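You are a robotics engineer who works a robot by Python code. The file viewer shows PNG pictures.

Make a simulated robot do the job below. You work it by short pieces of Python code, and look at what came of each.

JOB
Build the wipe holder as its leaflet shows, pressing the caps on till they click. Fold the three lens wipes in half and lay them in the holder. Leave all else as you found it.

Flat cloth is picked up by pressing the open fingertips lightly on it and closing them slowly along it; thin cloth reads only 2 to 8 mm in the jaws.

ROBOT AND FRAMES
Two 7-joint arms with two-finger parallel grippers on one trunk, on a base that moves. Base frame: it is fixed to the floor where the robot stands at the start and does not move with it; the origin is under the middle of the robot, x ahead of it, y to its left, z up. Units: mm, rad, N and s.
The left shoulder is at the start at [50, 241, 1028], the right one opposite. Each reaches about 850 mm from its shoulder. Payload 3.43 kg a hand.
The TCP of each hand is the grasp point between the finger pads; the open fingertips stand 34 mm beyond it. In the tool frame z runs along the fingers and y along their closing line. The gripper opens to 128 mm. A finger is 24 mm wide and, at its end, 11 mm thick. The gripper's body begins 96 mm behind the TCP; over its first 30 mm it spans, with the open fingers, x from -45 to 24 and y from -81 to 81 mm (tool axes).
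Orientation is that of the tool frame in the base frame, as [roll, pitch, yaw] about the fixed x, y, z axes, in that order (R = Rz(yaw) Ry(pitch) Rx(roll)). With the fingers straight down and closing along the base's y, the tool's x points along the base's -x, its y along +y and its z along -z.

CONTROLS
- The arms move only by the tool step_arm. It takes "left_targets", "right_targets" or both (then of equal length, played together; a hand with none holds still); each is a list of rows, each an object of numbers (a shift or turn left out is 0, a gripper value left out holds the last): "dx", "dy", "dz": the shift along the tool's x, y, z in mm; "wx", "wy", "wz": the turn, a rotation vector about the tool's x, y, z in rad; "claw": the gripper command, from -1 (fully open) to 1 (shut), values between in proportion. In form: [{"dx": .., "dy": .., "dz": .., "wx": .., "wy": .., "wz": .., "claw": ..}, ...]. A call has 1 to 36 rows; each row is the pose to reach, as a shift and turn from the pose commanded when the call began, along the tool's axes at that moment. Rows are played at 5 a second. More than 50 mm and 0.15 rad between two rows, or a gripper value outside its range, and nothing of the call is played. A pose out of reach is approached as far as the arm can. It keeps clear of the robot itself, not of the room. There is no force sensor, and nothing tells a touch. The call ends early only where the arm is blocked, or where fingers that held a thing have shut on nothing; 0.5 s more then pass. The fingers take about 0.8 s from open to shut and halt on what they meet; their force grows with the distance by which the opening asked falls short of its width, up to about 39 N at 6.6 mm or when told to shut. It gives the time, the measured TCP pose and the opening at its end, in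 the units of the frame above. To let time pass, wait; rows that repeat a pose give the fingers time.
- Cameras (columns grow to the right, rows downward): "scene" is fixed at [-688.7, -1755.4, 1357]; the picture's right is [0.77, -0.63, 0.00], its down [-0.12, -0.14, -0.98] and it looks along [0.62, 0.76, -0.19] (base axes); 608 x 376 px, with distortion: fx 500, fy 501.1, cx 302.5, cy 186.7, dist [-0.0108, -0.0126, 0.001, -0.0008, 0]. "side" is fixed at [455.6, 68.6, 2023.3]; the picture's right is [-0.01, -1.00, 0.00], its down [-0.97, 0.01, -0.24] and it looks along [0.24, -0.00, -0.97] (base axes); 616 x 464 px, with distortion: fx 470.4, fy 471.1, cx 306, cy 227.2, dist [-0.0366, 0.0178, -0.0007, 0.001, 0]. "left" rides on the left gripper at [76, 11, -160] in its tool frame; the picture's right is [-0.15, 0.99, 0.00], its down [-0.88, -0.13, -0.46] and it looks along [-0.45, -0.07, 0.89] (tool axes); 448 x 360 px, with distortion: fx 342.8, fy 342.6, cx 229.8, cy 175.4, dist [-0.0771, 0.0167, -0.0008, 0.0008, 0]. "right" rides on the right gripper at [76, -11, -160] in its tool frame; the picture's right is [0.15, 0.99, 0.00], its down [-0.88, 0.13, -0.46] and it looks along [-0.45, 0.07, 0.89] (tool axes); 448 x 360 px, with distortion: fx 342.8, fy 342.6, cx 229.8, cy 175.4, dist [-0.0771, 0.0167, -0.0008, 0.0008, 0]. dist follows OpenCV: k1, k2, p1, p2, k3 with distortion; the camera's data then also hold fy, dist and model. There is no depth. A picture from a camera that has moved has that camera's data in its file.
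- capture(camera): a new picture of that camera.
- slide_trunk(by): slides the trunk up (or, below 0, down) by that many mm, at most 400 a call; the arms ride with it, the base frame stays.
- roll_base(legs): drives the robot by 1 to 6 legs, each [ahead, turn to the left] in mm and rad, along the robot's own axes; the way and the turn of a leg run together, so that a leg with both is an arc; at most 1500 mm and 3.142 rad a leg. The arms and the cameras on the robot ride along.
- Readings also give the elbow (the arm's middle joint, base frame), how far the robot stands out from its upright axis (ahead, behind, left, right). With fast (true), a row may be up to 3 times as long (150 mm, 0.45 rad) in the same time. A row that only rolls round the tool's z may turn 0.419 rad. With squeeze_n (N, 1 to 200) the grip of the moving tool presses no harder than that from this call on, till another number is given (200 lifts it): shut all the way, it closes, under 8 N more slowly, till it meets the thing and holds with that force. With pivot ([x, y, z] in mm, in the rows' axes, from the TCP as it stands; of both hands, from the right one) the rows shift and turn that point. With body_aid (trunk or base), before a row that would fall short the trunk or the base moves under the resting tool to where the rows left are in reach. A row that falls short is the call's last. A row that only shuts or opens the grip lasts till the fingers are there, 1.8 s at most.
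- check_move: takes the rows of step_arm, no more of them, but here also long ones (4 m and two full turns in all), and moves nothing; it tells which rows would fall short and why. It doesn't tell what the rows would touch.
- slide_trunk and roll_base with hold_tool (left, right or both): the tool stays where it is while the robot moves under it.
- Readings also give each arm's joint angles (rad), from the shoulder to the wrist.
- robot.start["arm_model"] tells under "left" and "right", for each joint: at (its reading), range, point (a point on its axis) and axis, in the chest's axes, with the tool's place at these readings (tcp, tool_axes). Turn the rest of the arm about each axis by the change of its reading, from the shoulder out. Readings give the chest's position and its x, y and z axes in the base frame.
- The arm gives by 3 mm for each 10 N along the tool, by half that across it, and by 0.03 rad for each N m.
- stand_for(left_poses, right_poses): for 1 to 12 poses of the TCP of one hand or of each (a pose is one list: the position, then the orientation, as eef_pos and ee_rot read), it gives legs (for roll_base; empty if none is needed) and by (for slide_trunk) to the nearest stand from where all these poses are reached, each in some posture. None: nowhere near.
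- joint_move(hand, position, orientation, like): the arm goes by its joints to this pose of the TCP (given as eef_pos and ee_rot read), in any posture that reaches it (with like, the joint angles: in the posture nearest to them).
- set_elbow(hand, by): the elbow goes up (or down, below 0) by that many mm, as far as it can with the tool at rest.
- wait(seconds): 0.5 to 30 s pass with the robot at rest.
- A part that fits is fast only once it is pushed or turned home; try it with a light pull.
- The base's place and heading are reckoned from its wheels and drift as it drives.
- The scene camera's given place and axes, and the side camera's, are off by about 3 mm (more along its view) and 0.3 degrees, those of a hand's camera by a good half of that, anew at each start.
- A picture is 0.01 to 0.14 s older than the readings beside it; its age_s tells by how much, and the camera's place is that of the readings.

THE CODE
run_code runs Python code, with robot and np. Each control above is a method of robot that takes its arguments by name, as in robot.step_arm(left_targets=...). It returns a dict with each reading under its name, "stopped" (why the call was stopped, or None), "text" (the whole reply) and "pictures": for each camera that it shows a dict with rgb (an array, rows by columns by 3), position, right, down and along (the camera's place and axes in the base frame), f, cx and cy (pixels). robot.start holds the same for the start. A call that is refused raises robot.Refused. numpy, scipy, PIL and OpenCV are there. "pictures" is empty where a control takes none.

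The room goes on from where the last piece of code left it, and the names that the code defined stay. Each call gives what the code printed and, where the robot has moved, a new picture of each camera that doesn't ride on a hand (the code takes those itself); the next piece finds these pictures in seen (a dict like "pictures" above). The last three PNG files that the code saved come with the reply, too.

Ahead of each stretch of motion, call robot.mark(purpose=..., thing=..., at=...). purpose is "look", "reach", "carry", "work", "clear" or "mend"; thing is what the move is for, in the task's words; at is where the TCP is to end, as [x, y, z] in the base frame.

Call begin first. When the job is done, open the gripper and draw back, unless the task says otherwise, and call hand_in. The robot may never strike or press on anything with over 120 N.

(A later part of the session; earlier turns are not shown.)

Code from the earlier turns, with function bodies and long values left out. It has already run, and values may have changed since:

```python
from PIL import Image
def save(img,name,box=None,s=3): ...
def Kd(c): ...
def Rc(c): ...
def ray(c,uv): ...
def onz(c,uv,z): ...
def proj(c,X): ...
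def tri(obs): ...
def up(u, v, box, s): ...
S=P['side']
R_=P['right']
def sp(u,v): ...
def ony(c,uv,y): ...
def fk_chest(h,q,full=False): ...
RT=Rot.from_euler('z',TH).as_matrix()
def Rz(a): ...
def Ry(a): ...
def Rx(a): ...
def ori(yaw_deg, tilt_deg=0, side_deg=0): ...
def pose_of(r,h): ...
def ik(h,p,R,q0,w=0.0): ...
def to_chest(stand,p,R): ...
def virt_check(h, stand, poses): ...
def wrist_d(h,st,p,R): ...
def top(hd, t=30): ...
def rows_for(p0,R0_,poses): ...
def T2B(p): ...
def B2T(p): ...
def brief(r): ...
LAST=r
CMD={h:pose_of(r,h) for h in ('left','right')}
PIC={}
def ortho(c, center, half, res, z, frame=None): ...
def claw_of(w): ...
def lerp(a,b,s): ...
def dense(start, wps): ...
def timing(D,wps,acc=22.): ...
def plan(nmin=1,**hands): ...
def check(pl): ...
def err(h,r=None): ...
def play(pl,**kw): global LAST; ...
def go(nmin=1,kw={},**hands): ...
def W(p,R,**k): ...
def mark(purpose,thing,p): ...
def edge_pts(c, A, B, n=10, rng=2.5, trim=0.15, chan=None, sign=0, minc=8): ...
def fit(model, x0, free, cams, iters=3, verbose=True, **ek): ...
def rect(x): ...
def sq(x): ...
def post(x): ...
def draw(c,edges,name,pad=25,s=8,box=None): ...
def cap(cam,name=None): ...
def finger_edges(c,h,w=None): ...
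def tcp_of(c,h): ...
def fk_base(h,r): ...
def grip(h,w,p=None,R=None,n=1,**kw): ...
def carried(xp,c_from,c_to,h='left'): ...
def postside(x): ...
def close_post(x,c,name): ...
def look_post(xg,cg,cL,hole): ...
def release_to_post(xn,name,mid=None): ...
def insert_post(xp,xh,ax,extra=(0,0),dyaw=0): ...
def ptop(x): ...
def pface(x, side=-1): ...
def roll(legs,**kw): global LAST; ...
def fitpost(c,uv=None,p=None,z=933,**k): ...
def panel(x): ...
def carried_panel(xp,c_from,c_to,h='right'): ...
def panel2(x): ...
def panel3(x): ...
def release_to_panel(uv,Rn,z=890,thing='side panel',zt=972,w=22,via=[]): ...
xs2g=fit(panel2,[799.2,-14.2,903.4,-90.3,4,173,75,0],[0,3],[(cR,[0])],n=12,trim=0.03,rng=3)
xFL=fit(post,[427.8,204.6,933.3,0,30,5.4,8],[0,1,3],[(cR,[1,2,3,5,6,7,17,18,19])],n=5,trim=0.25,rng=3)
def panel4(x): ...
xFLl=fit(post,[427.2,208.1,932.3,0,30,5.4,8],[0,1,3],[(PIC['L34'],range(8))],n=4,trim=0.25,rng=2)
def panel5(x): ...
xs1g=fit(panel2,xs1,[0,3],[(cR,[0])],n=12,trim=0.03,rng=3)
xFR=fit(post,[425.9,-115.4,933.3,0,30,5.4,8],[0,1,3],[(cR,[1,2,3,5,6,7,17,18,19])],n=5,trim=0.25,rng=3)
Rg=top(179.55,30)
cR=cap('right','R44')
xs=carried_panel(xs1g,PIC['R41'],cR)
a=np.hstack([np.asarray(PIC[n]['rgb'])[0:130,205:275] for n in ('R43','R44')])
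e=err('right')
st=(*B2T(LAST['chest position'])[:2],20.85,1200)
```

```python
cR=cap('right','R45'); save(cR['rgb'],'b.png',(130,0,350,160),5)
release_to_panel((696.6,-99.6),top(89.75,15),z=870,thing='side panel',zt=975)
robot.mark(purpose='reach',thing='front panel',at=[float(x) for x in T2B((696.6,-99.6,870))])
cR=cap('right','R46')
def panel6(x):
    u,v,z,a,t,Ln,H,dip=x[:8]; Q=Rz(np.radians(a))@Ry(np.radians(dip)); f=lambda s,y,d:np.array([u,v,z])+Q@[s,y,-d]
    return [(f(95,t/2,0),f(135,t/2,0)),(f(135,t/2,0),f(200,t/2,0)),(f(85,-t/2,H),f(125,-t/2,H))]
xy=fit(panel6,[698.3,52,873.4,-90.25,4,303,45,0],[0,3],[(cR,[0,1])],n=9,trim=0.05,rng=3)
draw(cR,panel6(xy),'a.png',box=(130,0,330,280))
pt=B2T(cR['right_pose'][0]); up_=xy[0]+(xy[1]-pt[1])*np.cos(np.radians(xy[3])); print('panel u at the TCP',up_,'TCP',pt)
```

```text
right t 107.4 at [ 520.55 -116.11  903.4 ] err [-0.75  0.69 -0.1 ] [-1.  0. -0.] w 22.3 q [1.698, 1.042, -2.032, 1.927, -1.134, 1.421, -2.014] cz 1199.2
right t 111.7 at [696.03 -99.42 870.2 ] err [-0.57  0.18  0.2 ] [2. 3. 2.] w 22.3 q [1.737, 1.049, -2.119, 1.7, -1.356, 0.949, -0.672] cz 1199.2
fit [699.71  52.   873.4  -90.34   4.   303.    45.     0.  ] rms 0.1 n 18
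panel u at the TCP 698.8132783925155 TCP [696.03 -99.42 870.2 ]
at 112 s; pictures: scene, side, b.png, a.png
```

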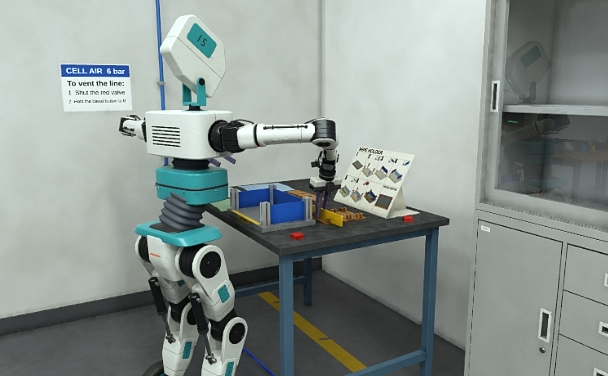

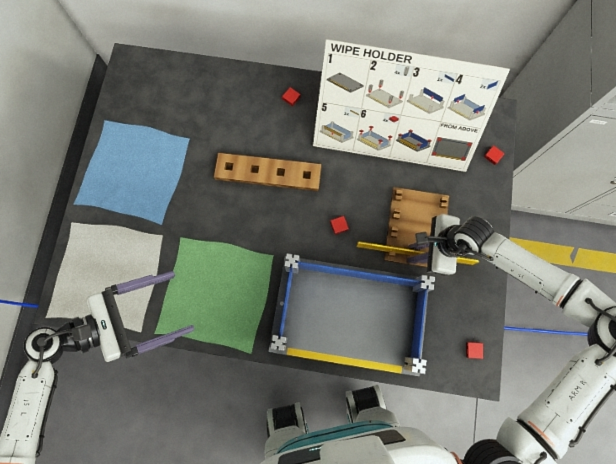

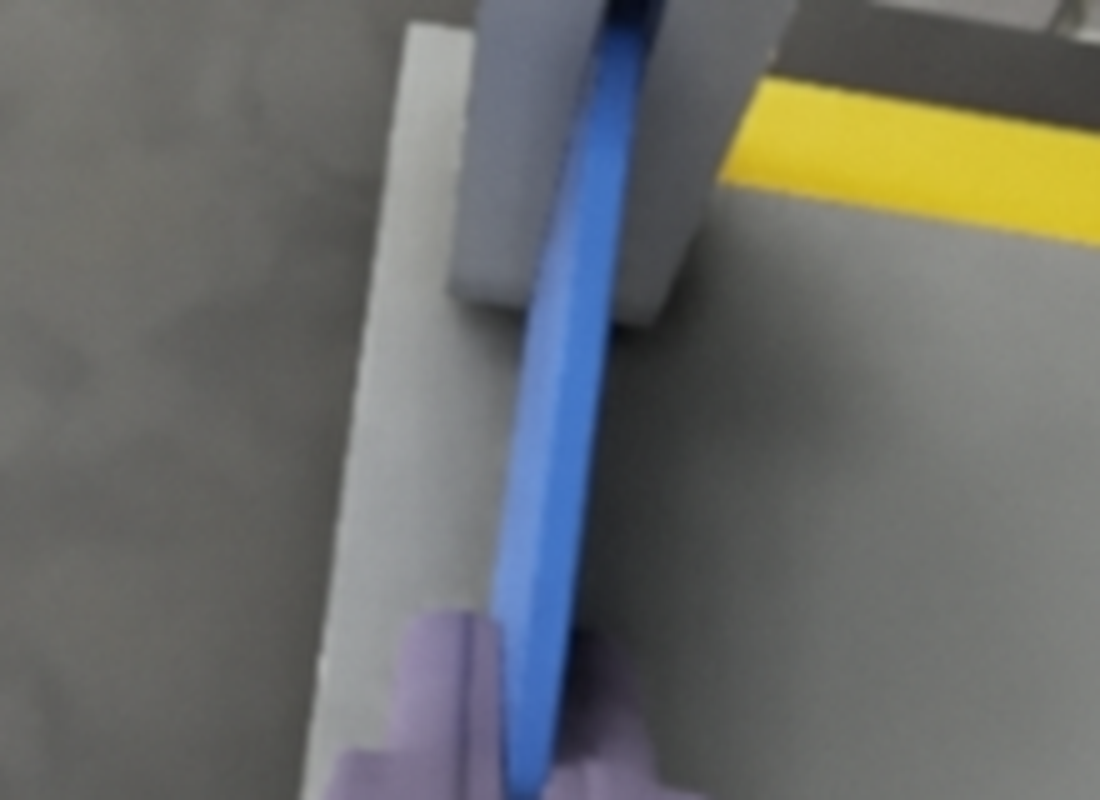

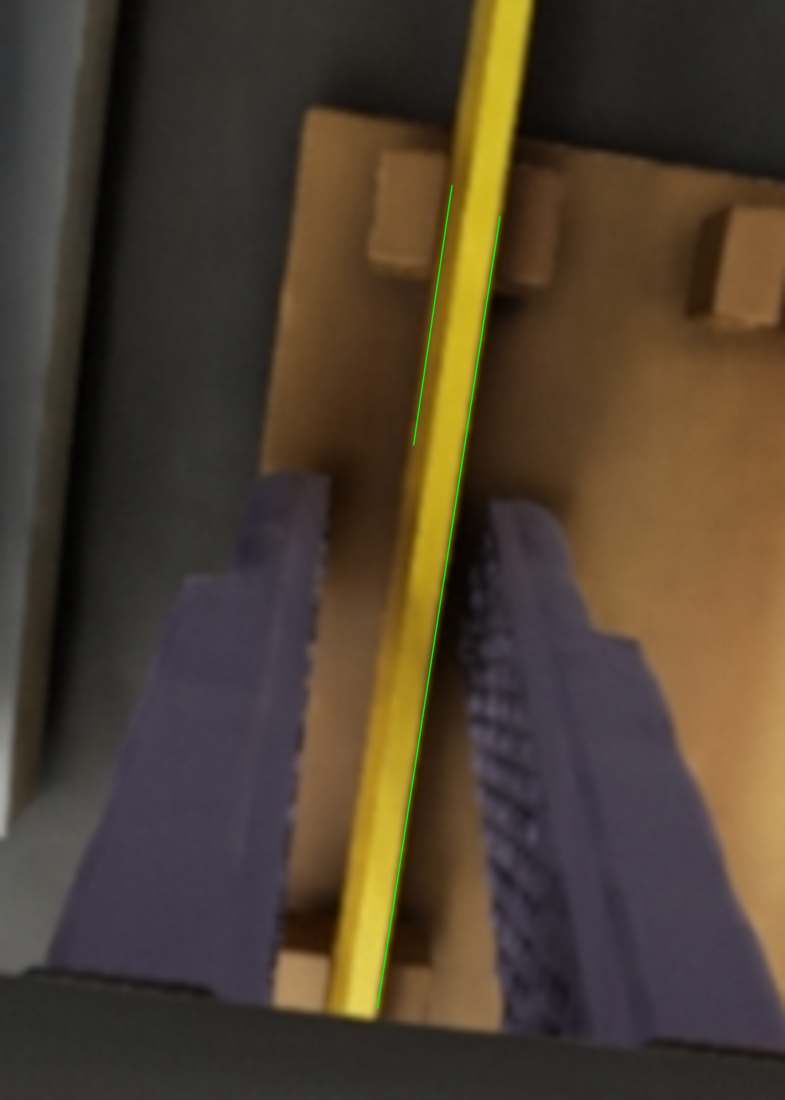

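```python
pc=B2T(CMD['right'][0]); pc[0]+=1.4
r=grip('right',0,p=pc,n=4)
cR=cap('right','R47')
def pend(x):
    u,v,z,a,t,Ln,H,dip=x[:8]; Q=Rz(np.radians(a))@Ry(np.radians(dip)); f=lambda s,y,d:np.array([u,v,z])+Q@[s,y,-d]
    return [(f(0,-t/2,5),f(0,-t/2,H-5)),(f(3,t/2,0),f(25,t/2,0)),(f(3,-t/2,H),f(25,-t/2,H)),(f(0,t/2,5),f(0,t/2,H-5)),(f(3,-t/2,0),f(25,-t/2,0))]
for n,idx in (('R30',[0,1]),('R33',[0,1]),('R31',[0,1]),('R26',[3,4])):
    try: print(n,end=' '); fit(pend,[698.8,52,873.4,-90.3,4,303,45,0],[0,1],[(PIC[n],idx)],n=8,trim=0.1,rng=3)
    except Exception as e: print(e)
def panel6(x):
    u,v,z,a,t,Ln,H,dip=x[:8]; Q=Rz(np.radians(a))@Ry(np.radians(dip)); f=lambda s,y,d:np.array([u,v,z])+Q@[s,y,-d]
    return [(f(78,t/2,0),f(130,t/2,0)),(f(135,t/2,0),f(200,t/2,0)),(f(68,-t/2,H),f(120,-t/2,H))]
xyg=fit(panel6,[699.7,52,873.4,-90.3,4,303,45,0],[0,3],[(cR,[0])],n=12,trim=0.03,rng=3)
Rg=RT.T@CMD['right'][1]
mark('carry','front panel',(426.5,44.3,884))
r=go(right=[W(pc+[0,0,25],Rg,v=15),W(pc+[0,0,122],Rg,r=18,v=35),W((470,44,990),top(89.85,15),r=40),W((426.7,44,980),top(89.85,15))])
cR=cap('right','R48'); cL=cap('left','L48')
xy=carried_panel(xyg,PIC['R47'],cR); print(xy)
draw(cR,panel6(xy),'a.png',box=(60,0,400,280))
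save(cL['rgb'],'b.png',(300,0,448,150),7)
```

```text
right t 112.6 at [697.75 -98.82 870.  ] err [-0.25  0.78  0.  ] [2. 3. 2.] w 3.2 q [1.735, 1.045, -2.115, 1.693, -1.353, 0.949, -0.675] cz 1199.2
R30 fit [699.03  51.46 873.4  -90.3    4.   303.    45.     0.  ] rms 0.06 n 16
R33 fit [699.13  51.04 873.4  -90.3    4.   303.    45.     0.  ] rms 0.2 n 16
R31 fit [698.95  51.62 873.4  -90.3    4.   303.    45.     0.  ] rms 0.04 n 16
R26 fit [697.7   51.85 873.4  -90.3    4.   303.    45.     0.  ] rms 0.07 n 16
fit [699.43  52.   873.4  -90.26   4.   303.    45.     0.  ] rms 0.08 n 12
right t 115.7 at [426.18  44.29 980.3 ] err [-0.52  0.29  0.3 ] [3. 3. 0.] w 3.2 q [2.023, 0.63, -1.955, 2.491, -1.59, 1.002, 0.635] cz 1200.2
[427.96 195.01 983.89 -90.3    4.   303.    45.     0.1 ]
at 116 s; pictures: scene, side, a.png, b.png
```

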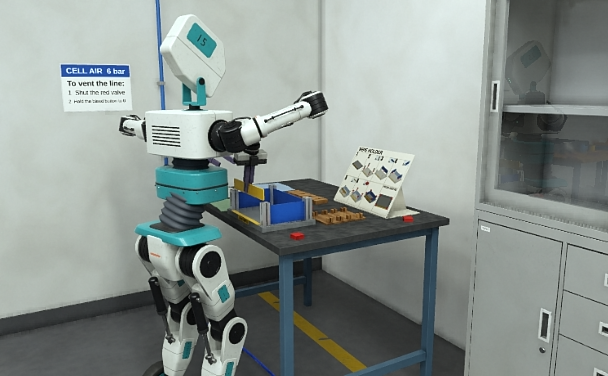

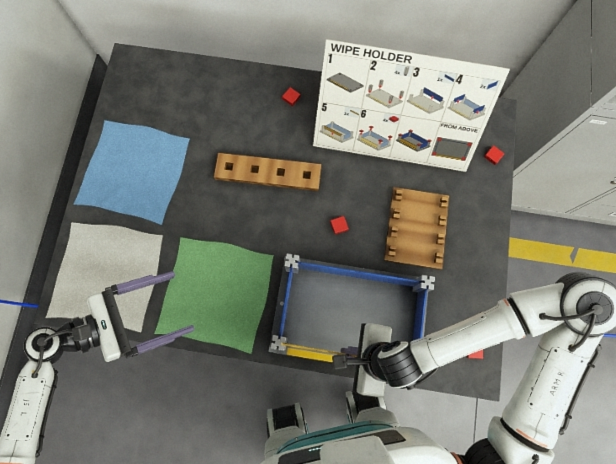

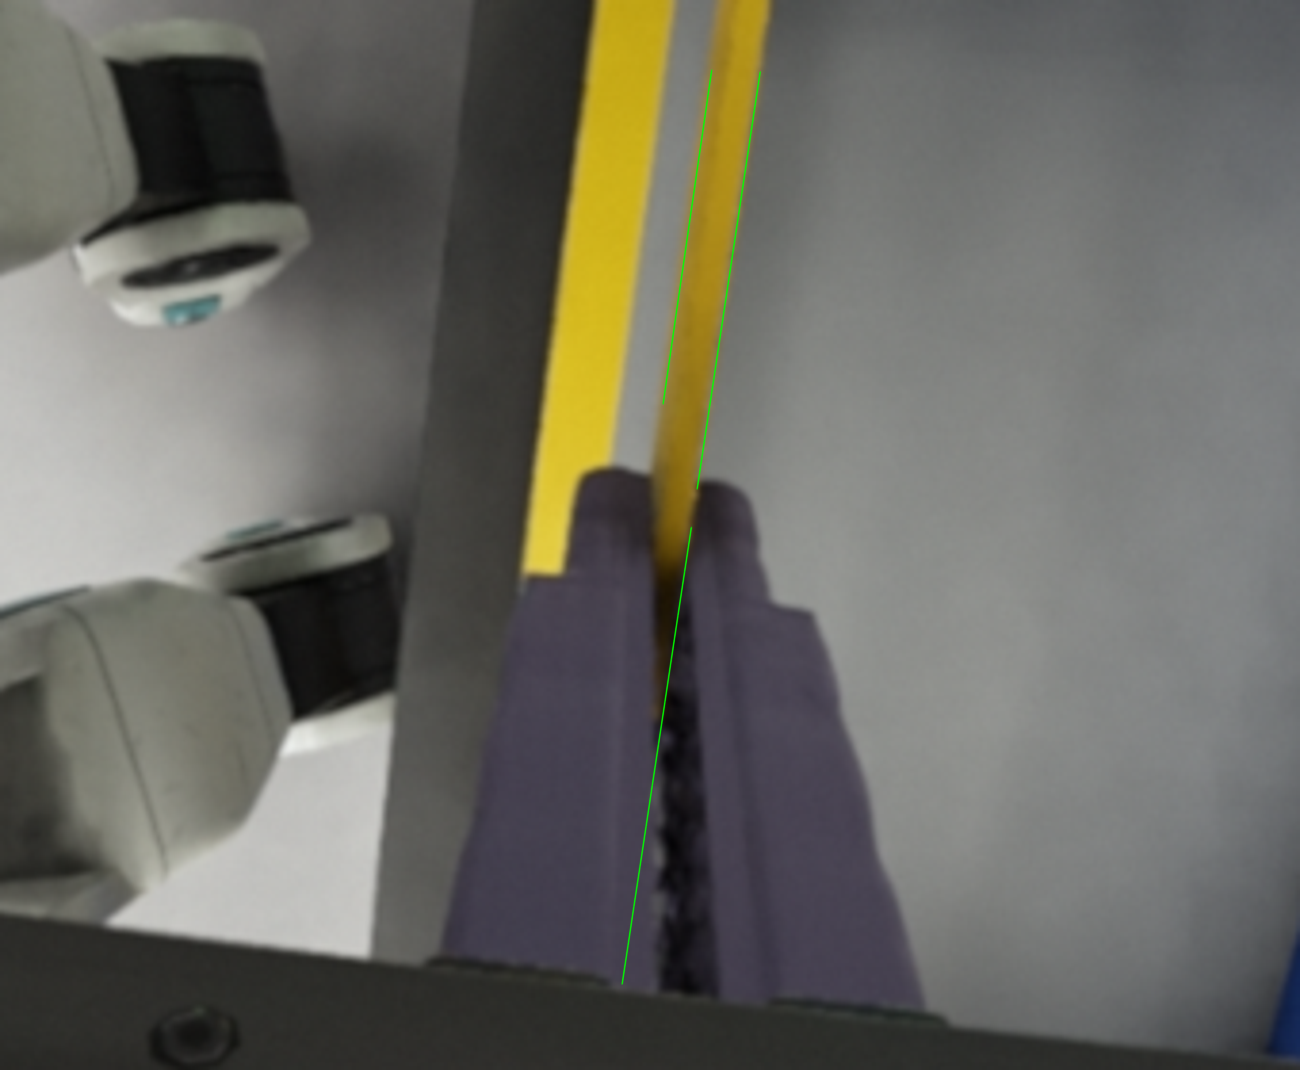

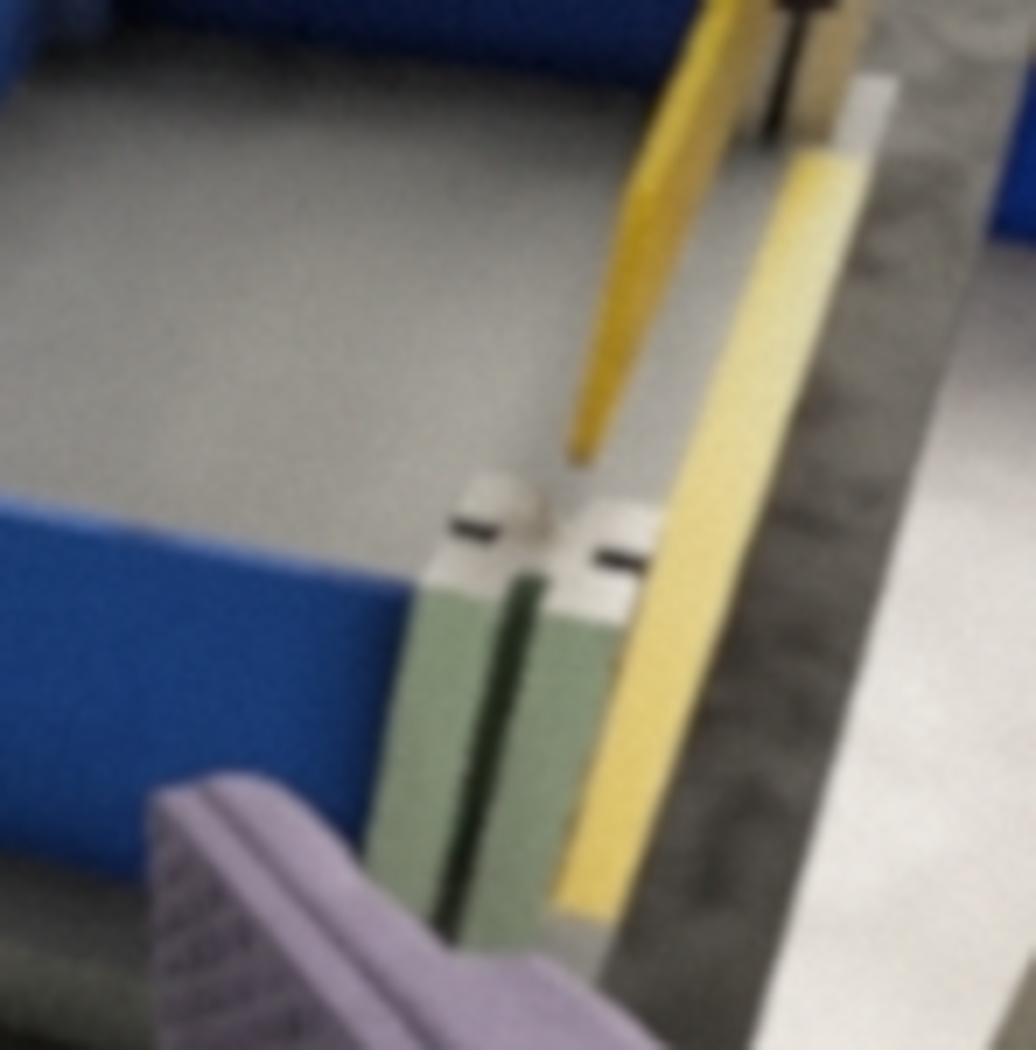

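```python
def line_u(x): # u at v0, slope(deg), z, v0, v1
    u,a,z,v0,v1=x[:5]; return [(np.array([u,v0,z]),np.array([u-(v1-v0)*np.tan(np.radians(a)),v1,z]))]
def stripe(c,v0,v1,free=(0,),a=-0.2,z=843.3):
    o=[]
    for u in (402,418):
        o.append(fit(line_u,[u,a,z,v0,v1],list(free),[(c,None)],n=14,trim=0.02,rng=4,verbose=False))
    return o
for n,v0,v1 in (('R48',44,135),('R43',-85,-10),('R44',-85,-10),('R37',100,175),('R38',100,175),('R30',150,175)):
    try:
        o=stripe(PIC[n],v0,v1); o2=stripe(PIC[n],v0,v1,free=(0,1)); print(n,v0,[round(k[0],2) for k in o],[k[:2] for k in o2])
    except Exception as e: print(n,e)
print('FR',xFR[:2],'FL',xFL[:2])
print('top'); fit(panel6,xy,[0],[(cR,[0])],n=12,trim=0.03,rng=2); print('bottom'); fit(panel6,xy,[0],[(cR,[2])],n=12,trim=0.03,rng=2)
avg=dict(cL); avg['rgb']=np.mean([np.asarray(cap('left')['rgb'],float) for i in range(6)],0).astype(np.uint8)
xFLl2=fit(post,xFLl,[0,1],[(avg,[2,3,8,10,14,16,11,13])],n=4,trim=0.25,rng=2)
print('before',xFLl[:2]); xFLl3=fit(post,xFLl,[0,1],[(PIC['L39'],[2,3,8,10,14,16,11,13])],n=4,trim=0.25,rng=2)
def pendL(x):
    u,v,z,a,t,Ln,H,dip=x[:8]; Q=Rz(np.radians(a))@Ry(np.radians(dip)); f=lambda s,y,d:np.array([u,v,z])+Q@[s,y,-d]
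    return [(f(0,t/2,4),f(0,t/2,H-3)),(f(5,t/2,0),f(50,t/2,0)),(f(8,-t/2,H),f(70,-t/2,H)),(f(0,-t/2,H),f(0,t/2,H))]
g=xy.copy(); g[:3]+=xFLl[:3]-xFL[:3]+[-0.7,-0.5,1]; print(g)
gl=fit(pendL,g,[0],[(avg,[0,1,2])],n=10,trim=0.05,rng=2)
draw(avg,pendL(gl)+post(xFLl2),'a.png',pad=12,s=14)
```

```text
R48 44 [np.float64(401.71), np.float64(418.75)] [array([401.64,  -0.29]), array([418.61,  -0.35])]
R43 -85 [np.float64(401.07), np.float64(418.17)] [array([401.05,  -0.24]), array([418.1 ,  -0.32])]
R44 -85 [np.float64(400.77), np.float64(417.8)] [array([400.68,  -0.36]), array([417.79,  -0.22])]
R37 100 [np.float64(400.87), np.float64(417.97)] [array([400.82,  -0.28]), array([417.9,  -0.3])]
R38 100 [np.float64(400.99), np.float64(418.06)] [array([400.89,  -0.37]), array([417.99,  -0.32])]
R30 150 [np.float64(401.48), np.float64(418.47)] [array([401.52,  -0.02]), array([418.5 ,  -0.08])]
FR [ 426.44 -115.29] FL [427.03 204.25]
top
fit [427.69 195.01 983.89 -90.3    4.   303.    45.     0.1 ] rms 0.15 n 12
bottom
fit [427.6  195.01 983.89 -90.3    4.   303.    45.     0.1 ] rms 0.09 n 12
fit [426.81 207.56 932.3   -0.14  30.     5.4    8.  ] rms 0.15 n 32
before [427.15 207.84]
fit [426.85 207.46 932.3   -0.14  30.     5.4    8.  ] rms 0.14 n 32
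[427.38 198.1  983.89 -90.3    4.   303.    45.     0.1 ]
fit [426.31 198.1  983.89 -90.3    4.   303.    45.     0.1 ] rms 0.41 n 30
at 116 s; pictures: a.png
```

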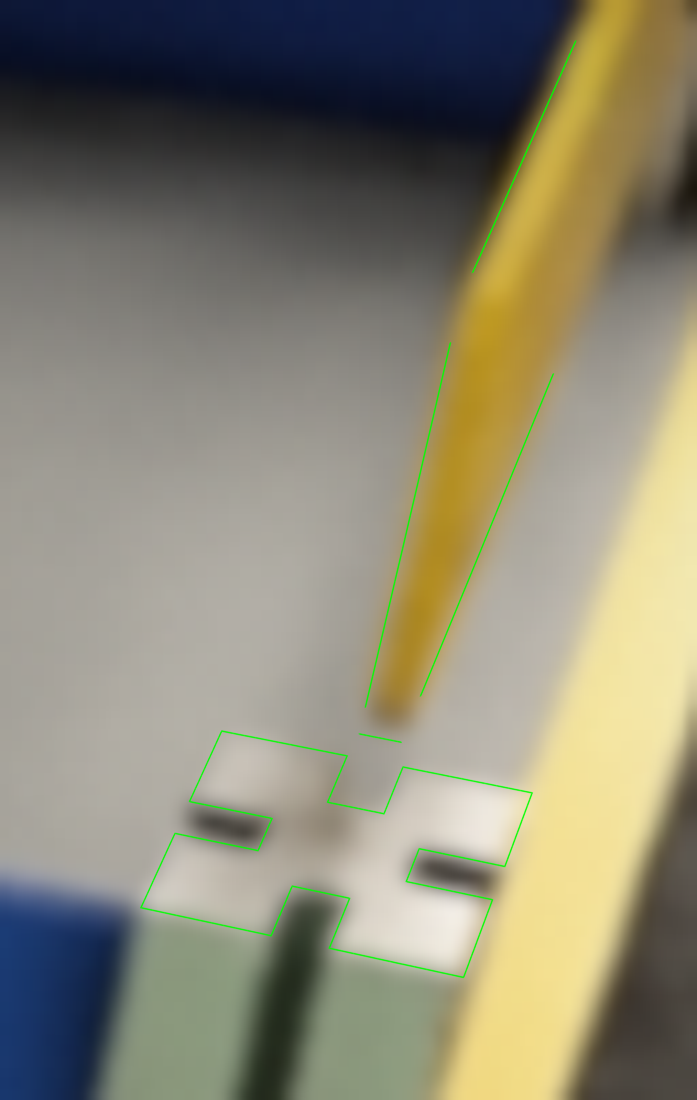

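```python
Rg=top(89.85,15)
mark('work','front panel',(427.1,45.3,884))
r=go(right=[W((427.1,45.3,978.5),Rg,v=4),W((427.1,45.3,969),Rg,v=4)])
cR=cap('right','R49'); cL=cap('left','L49')
xy=carried_panel(xyg,PIC['R47'],cR); print(xy)
a=np.hstack([np.asarray(PIC[n]['rgb'])[10:110,350:420] for n in ('L48','L49')]); save(a,'a.png',None,9)
```

```text
right t 116.5 at [427.15  45.78 969.  ] err [0.05 0.48 0.  ] [2. 3. 0.] w 3.2 q [1.993, 0.616, -1.977, 2.485, -1.642, 0.993, 0.653] cz 1200.2
[428.77 196.57 972.55 -90.27   4.   303.    45.     0.03]
at 117 s; pictures: scene, side, a.png
```

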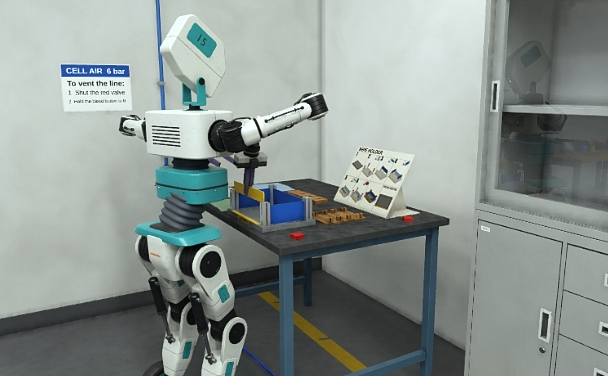

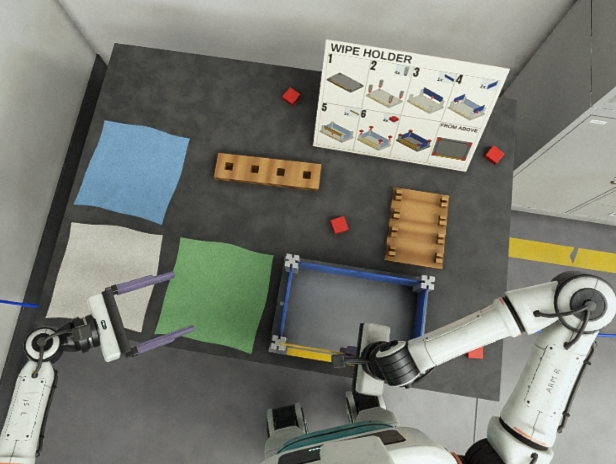

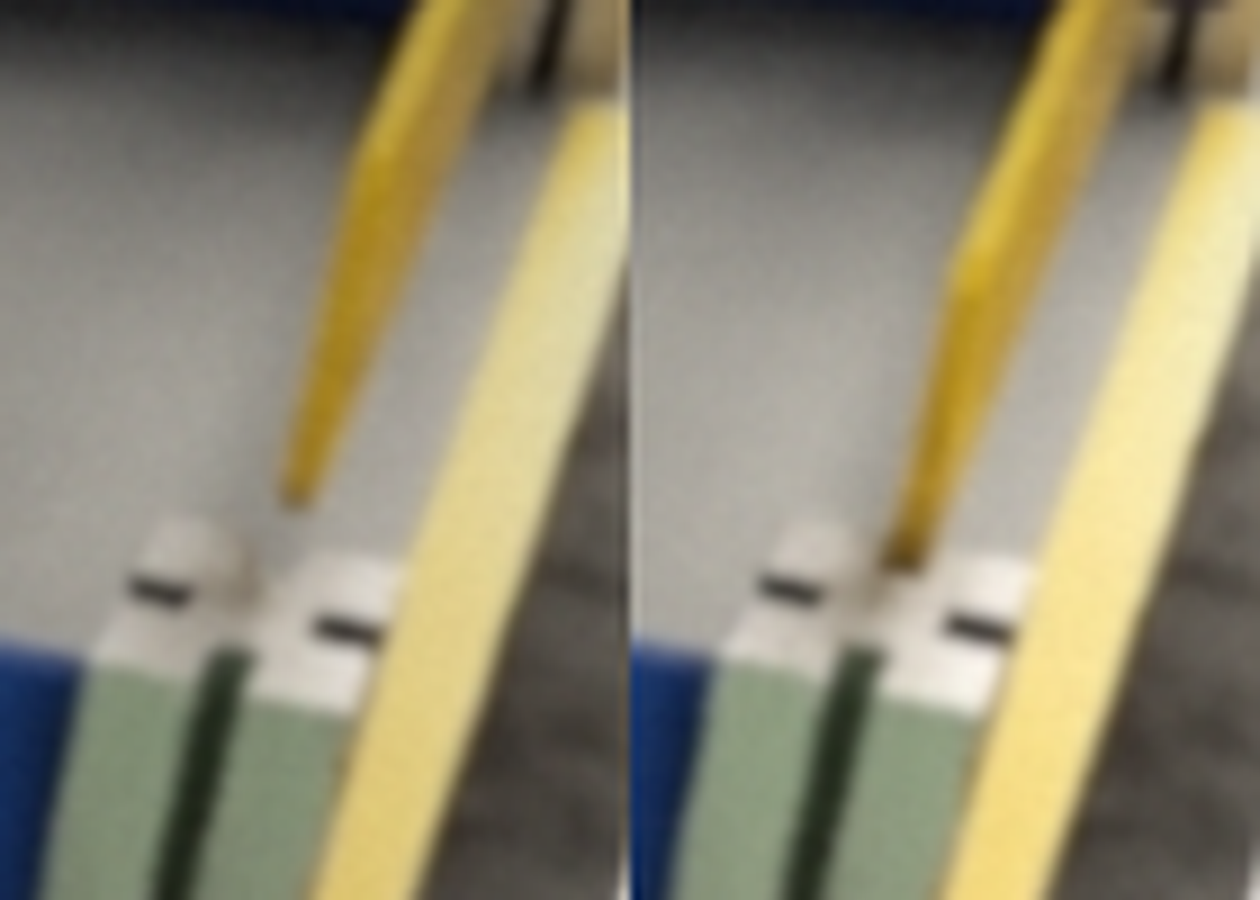

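```python
out=[]
for n,rn in (('L48','R48'),('L49','R49')):
    g=carried_panel(xyg,PIC['R47'],PIC[rn]); g[:3]+=xFLl[:3]-xFL[:3]+[-2,-0.5,2.8]
    E=pendL(g); out.append(draw(PIC[n],E+[(E[0][0]+[0,0,4],E[0][0]+[-4,0,4])],None,box=(350,10,420,110),s=9))
    print(proj(PIC[n],T2B(g[:3])))
Image.fromarray(np.hstack(out)).save('a.png')
a=np.hstack([np.asarray(PIC[n]['rgb'])[0:180,200:280] for n in ('R48','R49')]); save(a,'b.png',None,6)
a=np.hstack([np.asarray(x['rgb'])[170:235,225:285] for x in (cap('scene'),)]); save(a,'c.png',None,14)
```

```text
[[391.57  25.73]]
[[387.86  37.19]]
at 117 s; pictures: a.png, b.png, c.png
```

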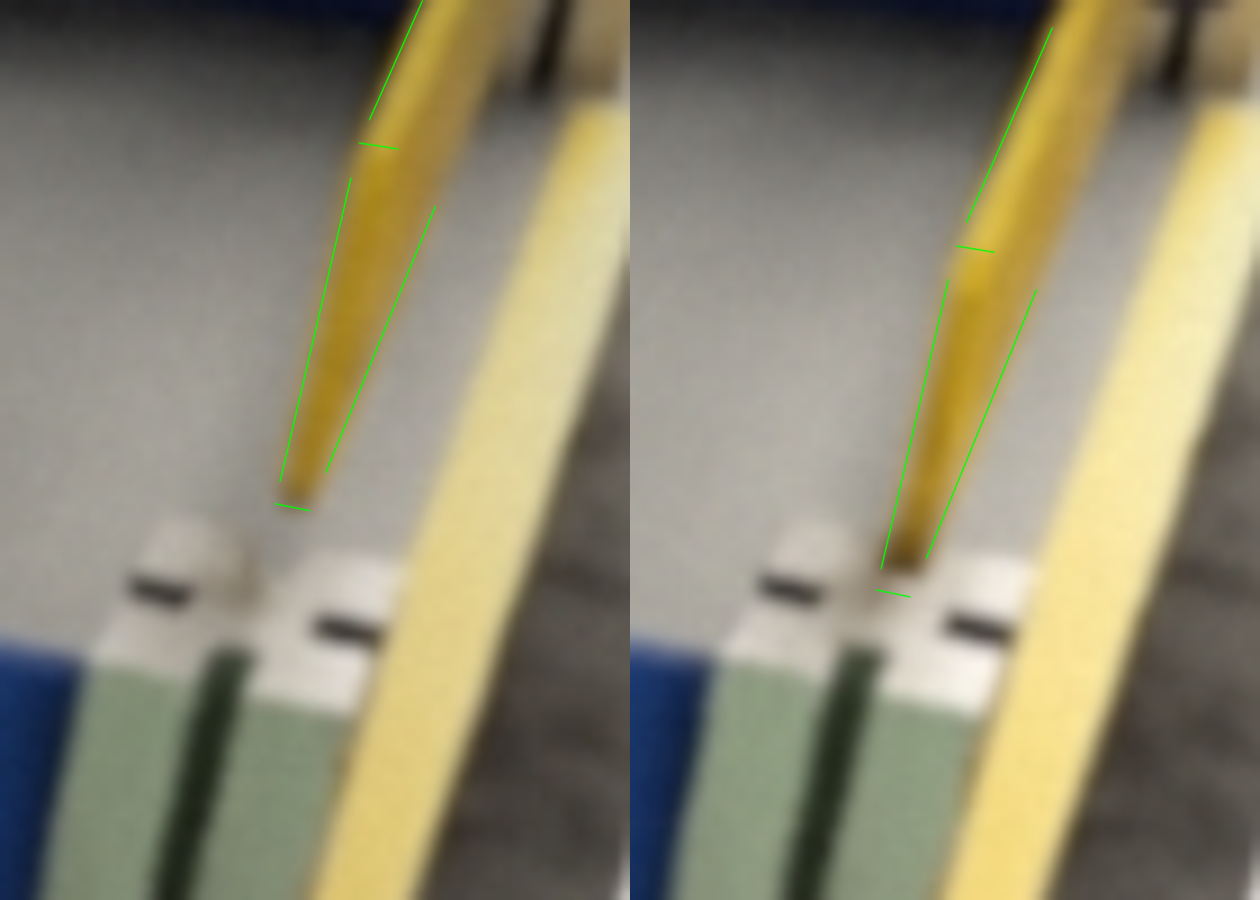

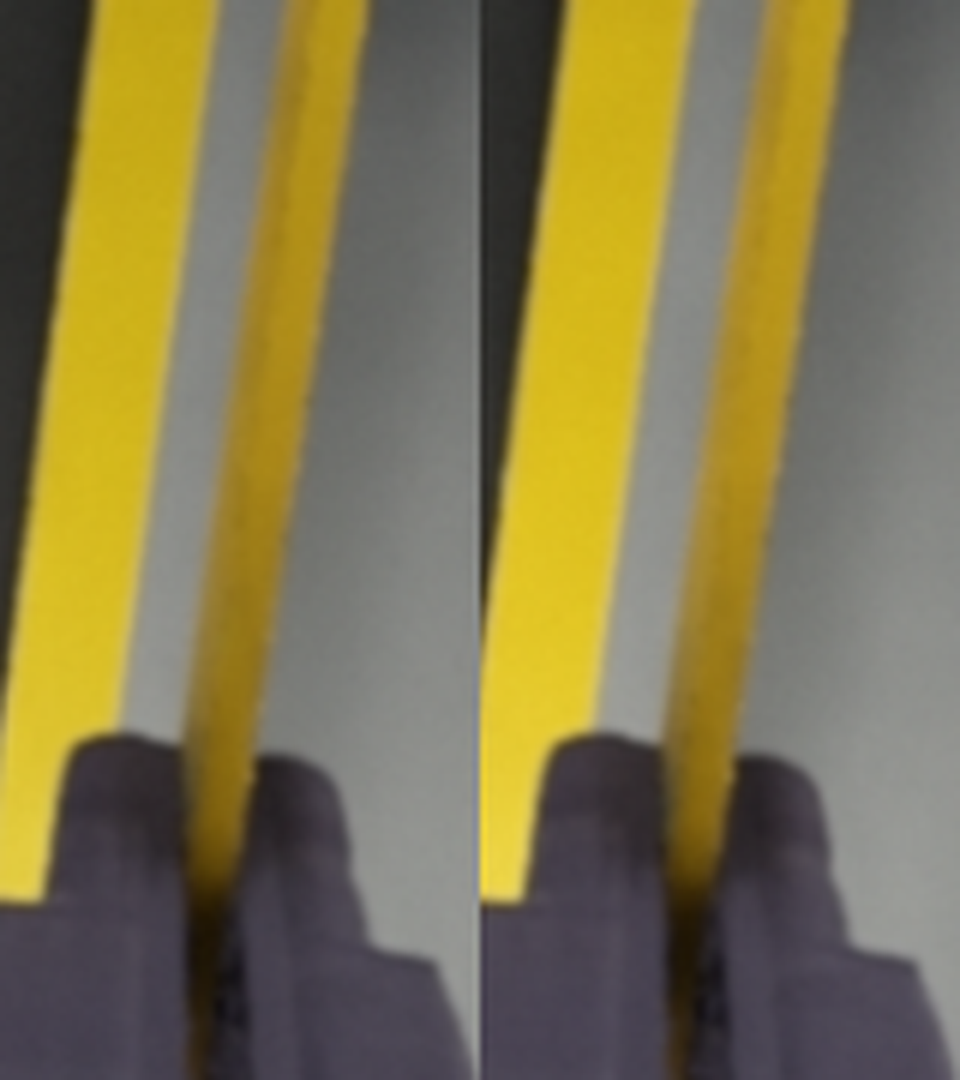

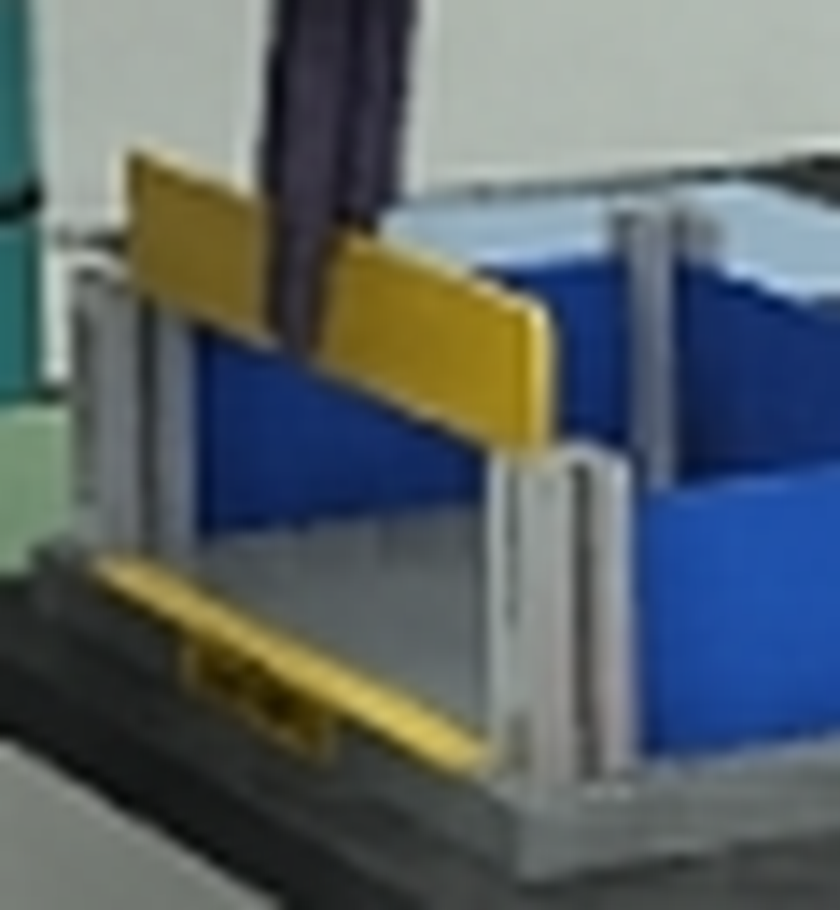

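```python
sc=dict(cap('scene')); sc['rgb']=np.mean([np.asarray(cap('scene')['rgb'],float) for i in range(8)],0).astype(np.uint8)
def pfull(x):
    u,v,z,a,t,Ln,H,dip=x[:8]; Q=Rz(np.radians(a))@Ry(np.radians(dip)); f=lambda s,y,d:np.array([u,v,z])+Q@[s,y,-d]
    return [(f(10,t/2,0),f(110,t/2,0)),(f(195,t/2,0),f(295,t/2,0)),(f(20,-t/2,H),f(130,-t/2,H)),(f(190,-t/2,H),f(275,-t/2,H))]
def stripe3(x):
    z,dip=x; Q=Rz(np.radians(-90.3))@Ry(np.radians(dip)); f=lambda s,y:np.array([411,180,z])+Q@[s,y,0]
    return [(f(10,8.5),f(250,8.5)),(f(10,-8.5),f(250,-8.5))]
xy2=fit(pfull,xy,[2,7],[(sc,None)],n=14,trim=0.03,rng=1.5)
s3=fit(stripe3,[843.3,0],[0,1],[(sc,None)],n=24,trim=0.03,rng=1.2)
draw(sc,pfull(xy2)+stripe3(s3),'a.png',pad=8,s=16)
avg=dict(cL); avg['rgb']=np.mean([np.asarray(cap('left')['rgb'],float) for i in range(6)],0).astype(np.uint8)
def pL2(x):
    u,v,z,a,t,Ln,H,dip=x[:8]; Q=Rz(np.radians(a))@Ry(np.radians(dip)); f=lambda s,y,d:np.array([u,v,z])+Q@[s,y,-d]
    return [(f(0,t/2,4),f(0,t/2,H-10)),(f(5,t/2,0),f(55,t/2,0)),(f(20,-t/2,H),f(110,-t/2,H))]
for c_,rn in ((PIC['L48'],'R48'),(avg,'R49')):
    g=carried_panel(xyg,PIC['R47'],PIC[rn]); g[:3]+=xFLl[:3]-xFL[:3]+[-2,-0.5,2.8]; print(g[:3]); fit(pL2,g,[0,2],[(c_,None)],n=14,trim=0.03,rng=2.5)
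```

```text
fit [428.77 196.57 971.36 -90.27   4.   303.    45.    -0.63] rms 0.38 n 53
fit [844.49  -0.29] rms 0.14 n 48
[426.08 198.1  985.69]
fit [425.79 198.1  988.33 -90.3    4.   303.    45.     0.1 ] rms 0.15 n 38
[426.9  199.66 974.35]
fit [426.38 199.66 977.82 -90.27   4.   303.    45.     0.03] rms 0.25 n 42
at 117 s; pictures: a.png
```

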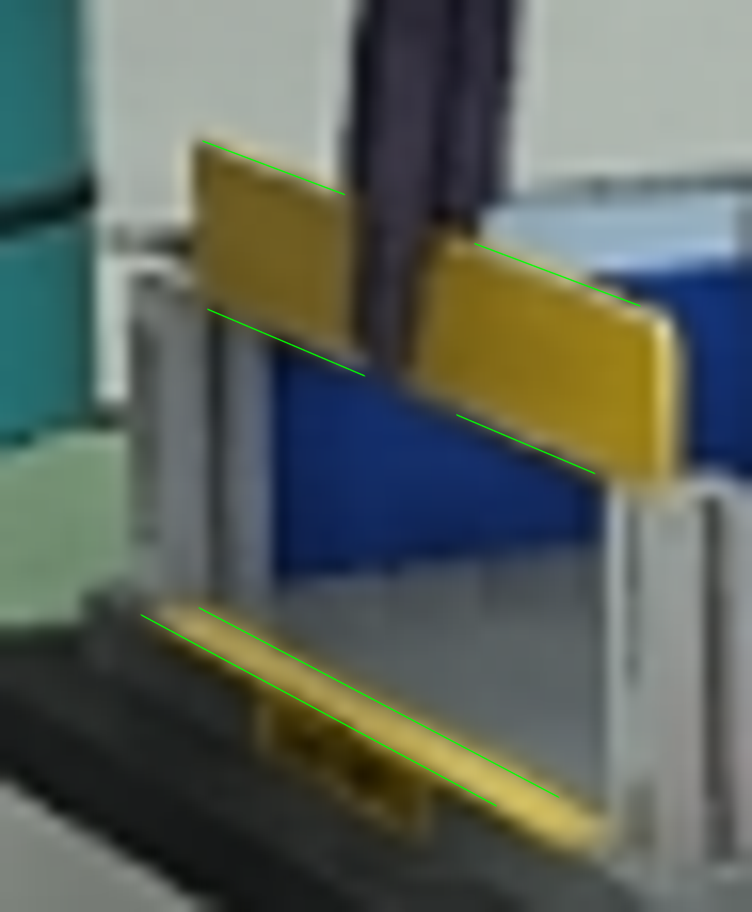

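```python
r=go(right=[W((426.9,45.2,952),Rg,v=10)])
e=err('right')
if e[0][2]<0.8 and np.abs(e[1]).max()<7:
    r=go(right=[W((426.9,45.2,892),Rg,v=14),W((426.9,45.2,882),Rg,v=5)])
cL=cap('left','L50'); save(cL['rgb'],'a.png',(150,0,448,200),4)
save(cap('scene')['rgb'],'b.png',(215,170,335,240),10)
```

```text
right t 117.3 at [426.75  45.1  952.  ] err [-0.15 -0.1   0.  ] [3. 3. 0.] w 3.2 q [1.963, 0.599, -2.032, 2.484, -1.728, 0.963, 0.689] cz 1200.8
right t 119.0 at [426.88  46.14 884.  ] err [-0.02  0.94  2.  ] [ 3.  2. -0.] w 3.2 q [1.773, 0.541, -2.159, 2.426, -2.037, 0.929, 0.796] cz 1200.8
at 119 s; pictures: scene, side, a.png, b.png
```

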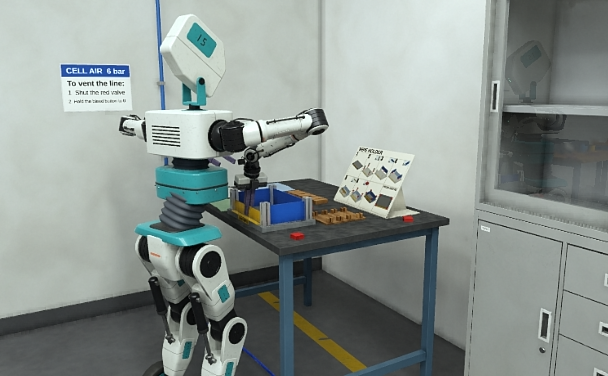

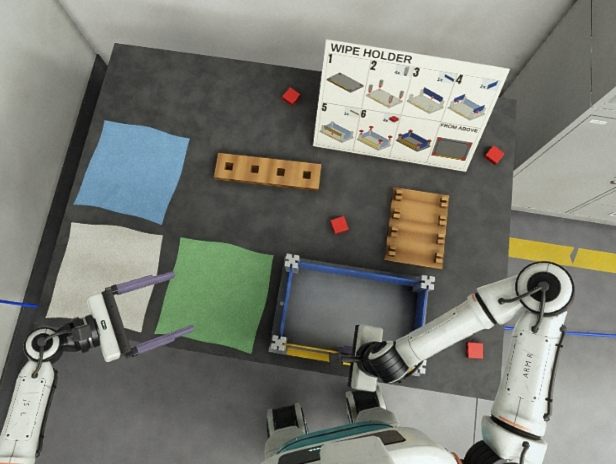

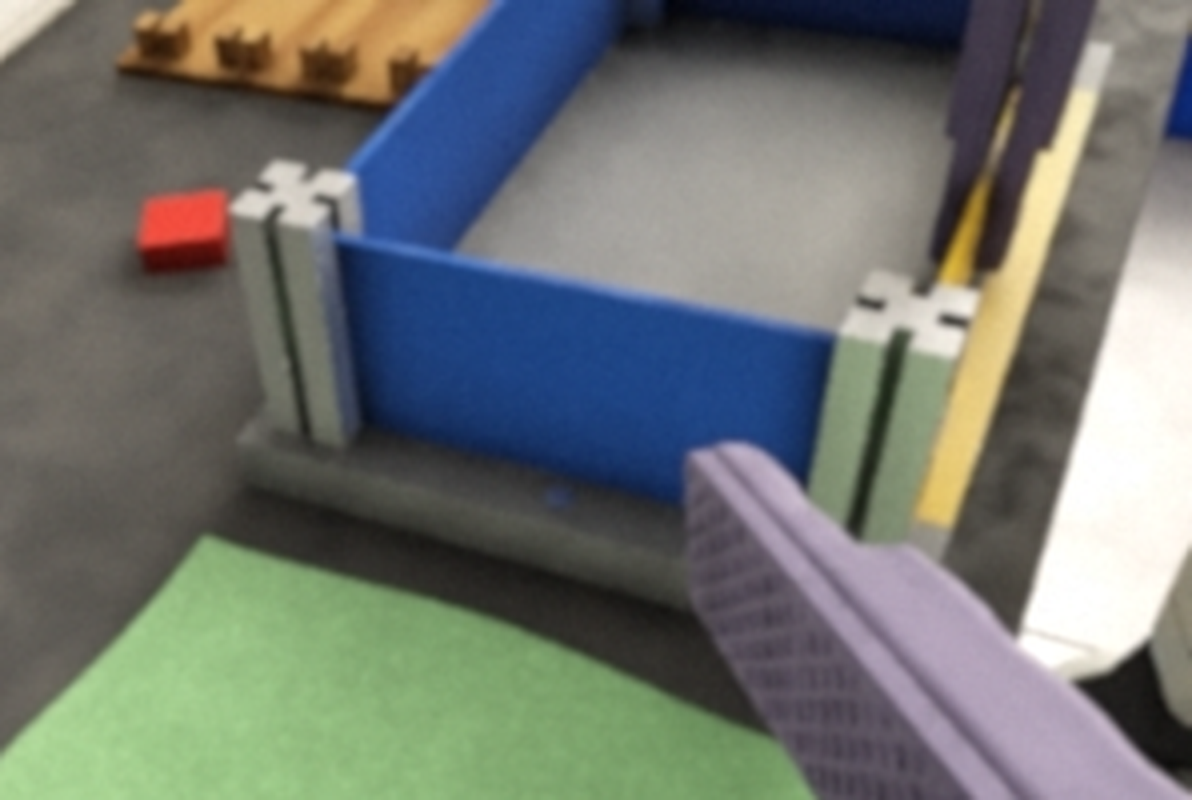

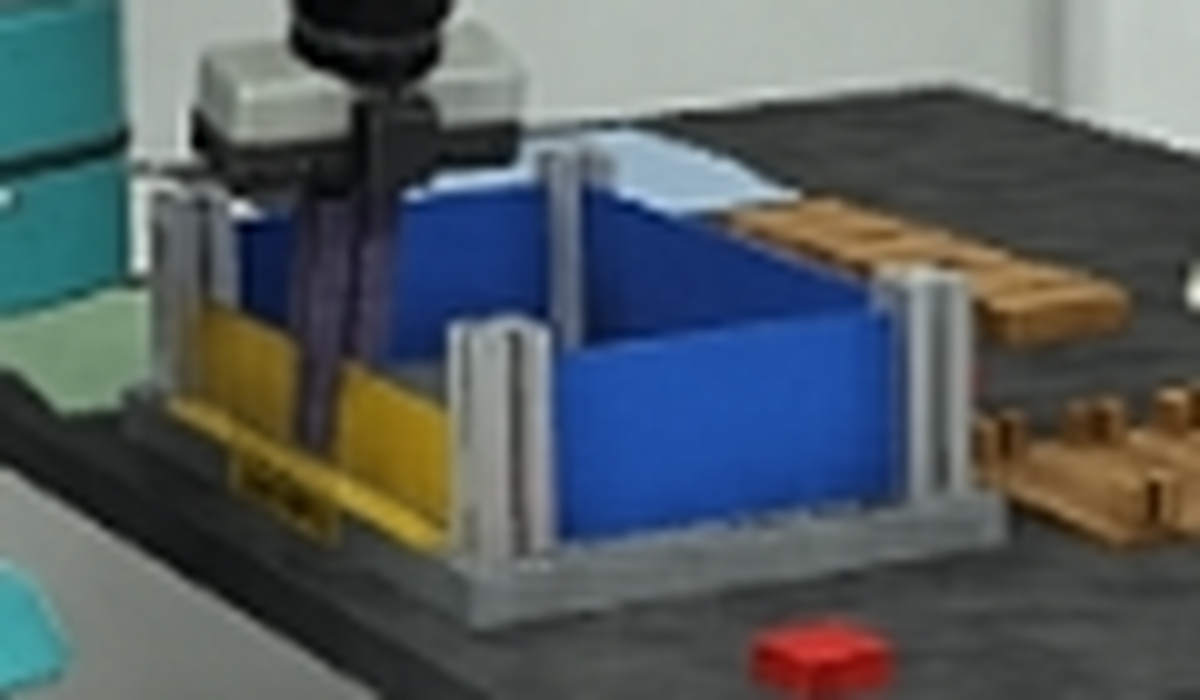

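```python
def capm(x): # u,v,ztop,yaw,size,height
    u,v,z,a,s,H=x[:6]; E=sq([u,v,z,a,s]); E2=sq([u,v,z-H,a,s])
    return E+E2+[(E[i][0],E2[i][0]) for i in range(4)]
def sil(c,x):
    # edges of the cap's outline as seen from this camera: far top edges, near bottom edges
    o=B2T(c['position'])-np.array(x[:3]); idx=[]
    for i,a in enumerate((0,-90,180,90)):
        n=Rz(np.radians(x[3]+a))@[1,0,0]
        idx.append(4+i if o@n>x[4]/2 else i)
    return idx
RED=(1,-0.5,-0.5)
def fitcap(cs,x,free=(0,1,3),rng=4,top_only=False):
    return fit(capm,x,list(free),[(c,sil(c,x) if not top_only else [0,1,2,3]) for c in cs],n=8,trim=0.15,rng=rng,iters=5,chan=None if top_only else RED,minc=4)
for n in ('R33','R30','R29','R32'):
    g=B2T(onz(PIC['R33'],up(983,416,(0,0),2.5),836)); x0=[g[0],g[1],836,28,37,15]
    xm=fitcap([PIC[n]],x0,free=(0,1,3,4))
xm=fitcap([PIC[n] for n in ('R33','R30','R29','R32','R31')],xm,free=(0,1,2,3,4,5))
draw(PIC['R33'],capm(xm),'a.png',s=12,pad=10)
g=B2T(onz(PIC['R2'],up(501,553,(0,0),2.8),836)); xf=fitcap([PIC['R2']],[g[0],g[1],xm[2],8,xm[4],xm[5]])
xf2=fitcap([PIC['R2'],R_],xf,free=(0,1,2,3,4,5))
draw(PIC['R2'],capm(xf2),'b.png',s=12,pad=10)
Sd=dict(S); Sd['rgb']=np.mean([np.asarray(cap('side')['rgb'],float) for i in range(6)],0).astype(np.uint8)
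for nm,uv,a in (('back',sp(641,210),-26),('BR',sp(1088,340),-28),('mid',sp(746,494),28),('FR',(475,350),8)):
    g=B2T(onz(Sd,uv,836)); print(nm,end=' '); fitcap([Sd],[g[0],g[1],xm[2],a,xm[4],xm[5]],rng=2)
```

```text
fit [746.98 102.15 836.    27.54  37.4   15.  ] rms 0.08 n 32
fit [746.85 102.45 836.    27.55  37.56  15.  ] rms 0.09 n 32
fit [746.85 102.91 836.    27.68  37.46  15.  ] rms 0.05 n 32
fit [747.   102.15 836.    27.52  37.54  15.  ] rms 0.07 n 32
fit [746.43 102.05 836.87  27.54  37.46  14.64] rms 0.18 n 160
fit [ 483.15 -272.18  836.87    5.68   37.46   14.64] rms 0.07 n 32
fit [ 483.11 -272.18  836.66    5.43   37.37   14.27] rms 0.98 n 64
back fit [1092.42  291.76  836.87  -31.96   37.46   14.64] rms 0.48 n 32
BR fit [1007.25 -284.84  836.87  -31.53   37.46   14.64] rms 0.49 n 32
mid fit [745.08 105.25 836.87  27.8   37.46  14.64] rms 0.19 n 32
FR fit [ 482.54 -270.97  836.87    5.11   37.46   14.64] rms 0.5 n 32
at 119 s; pictures: a.png, b.png
```

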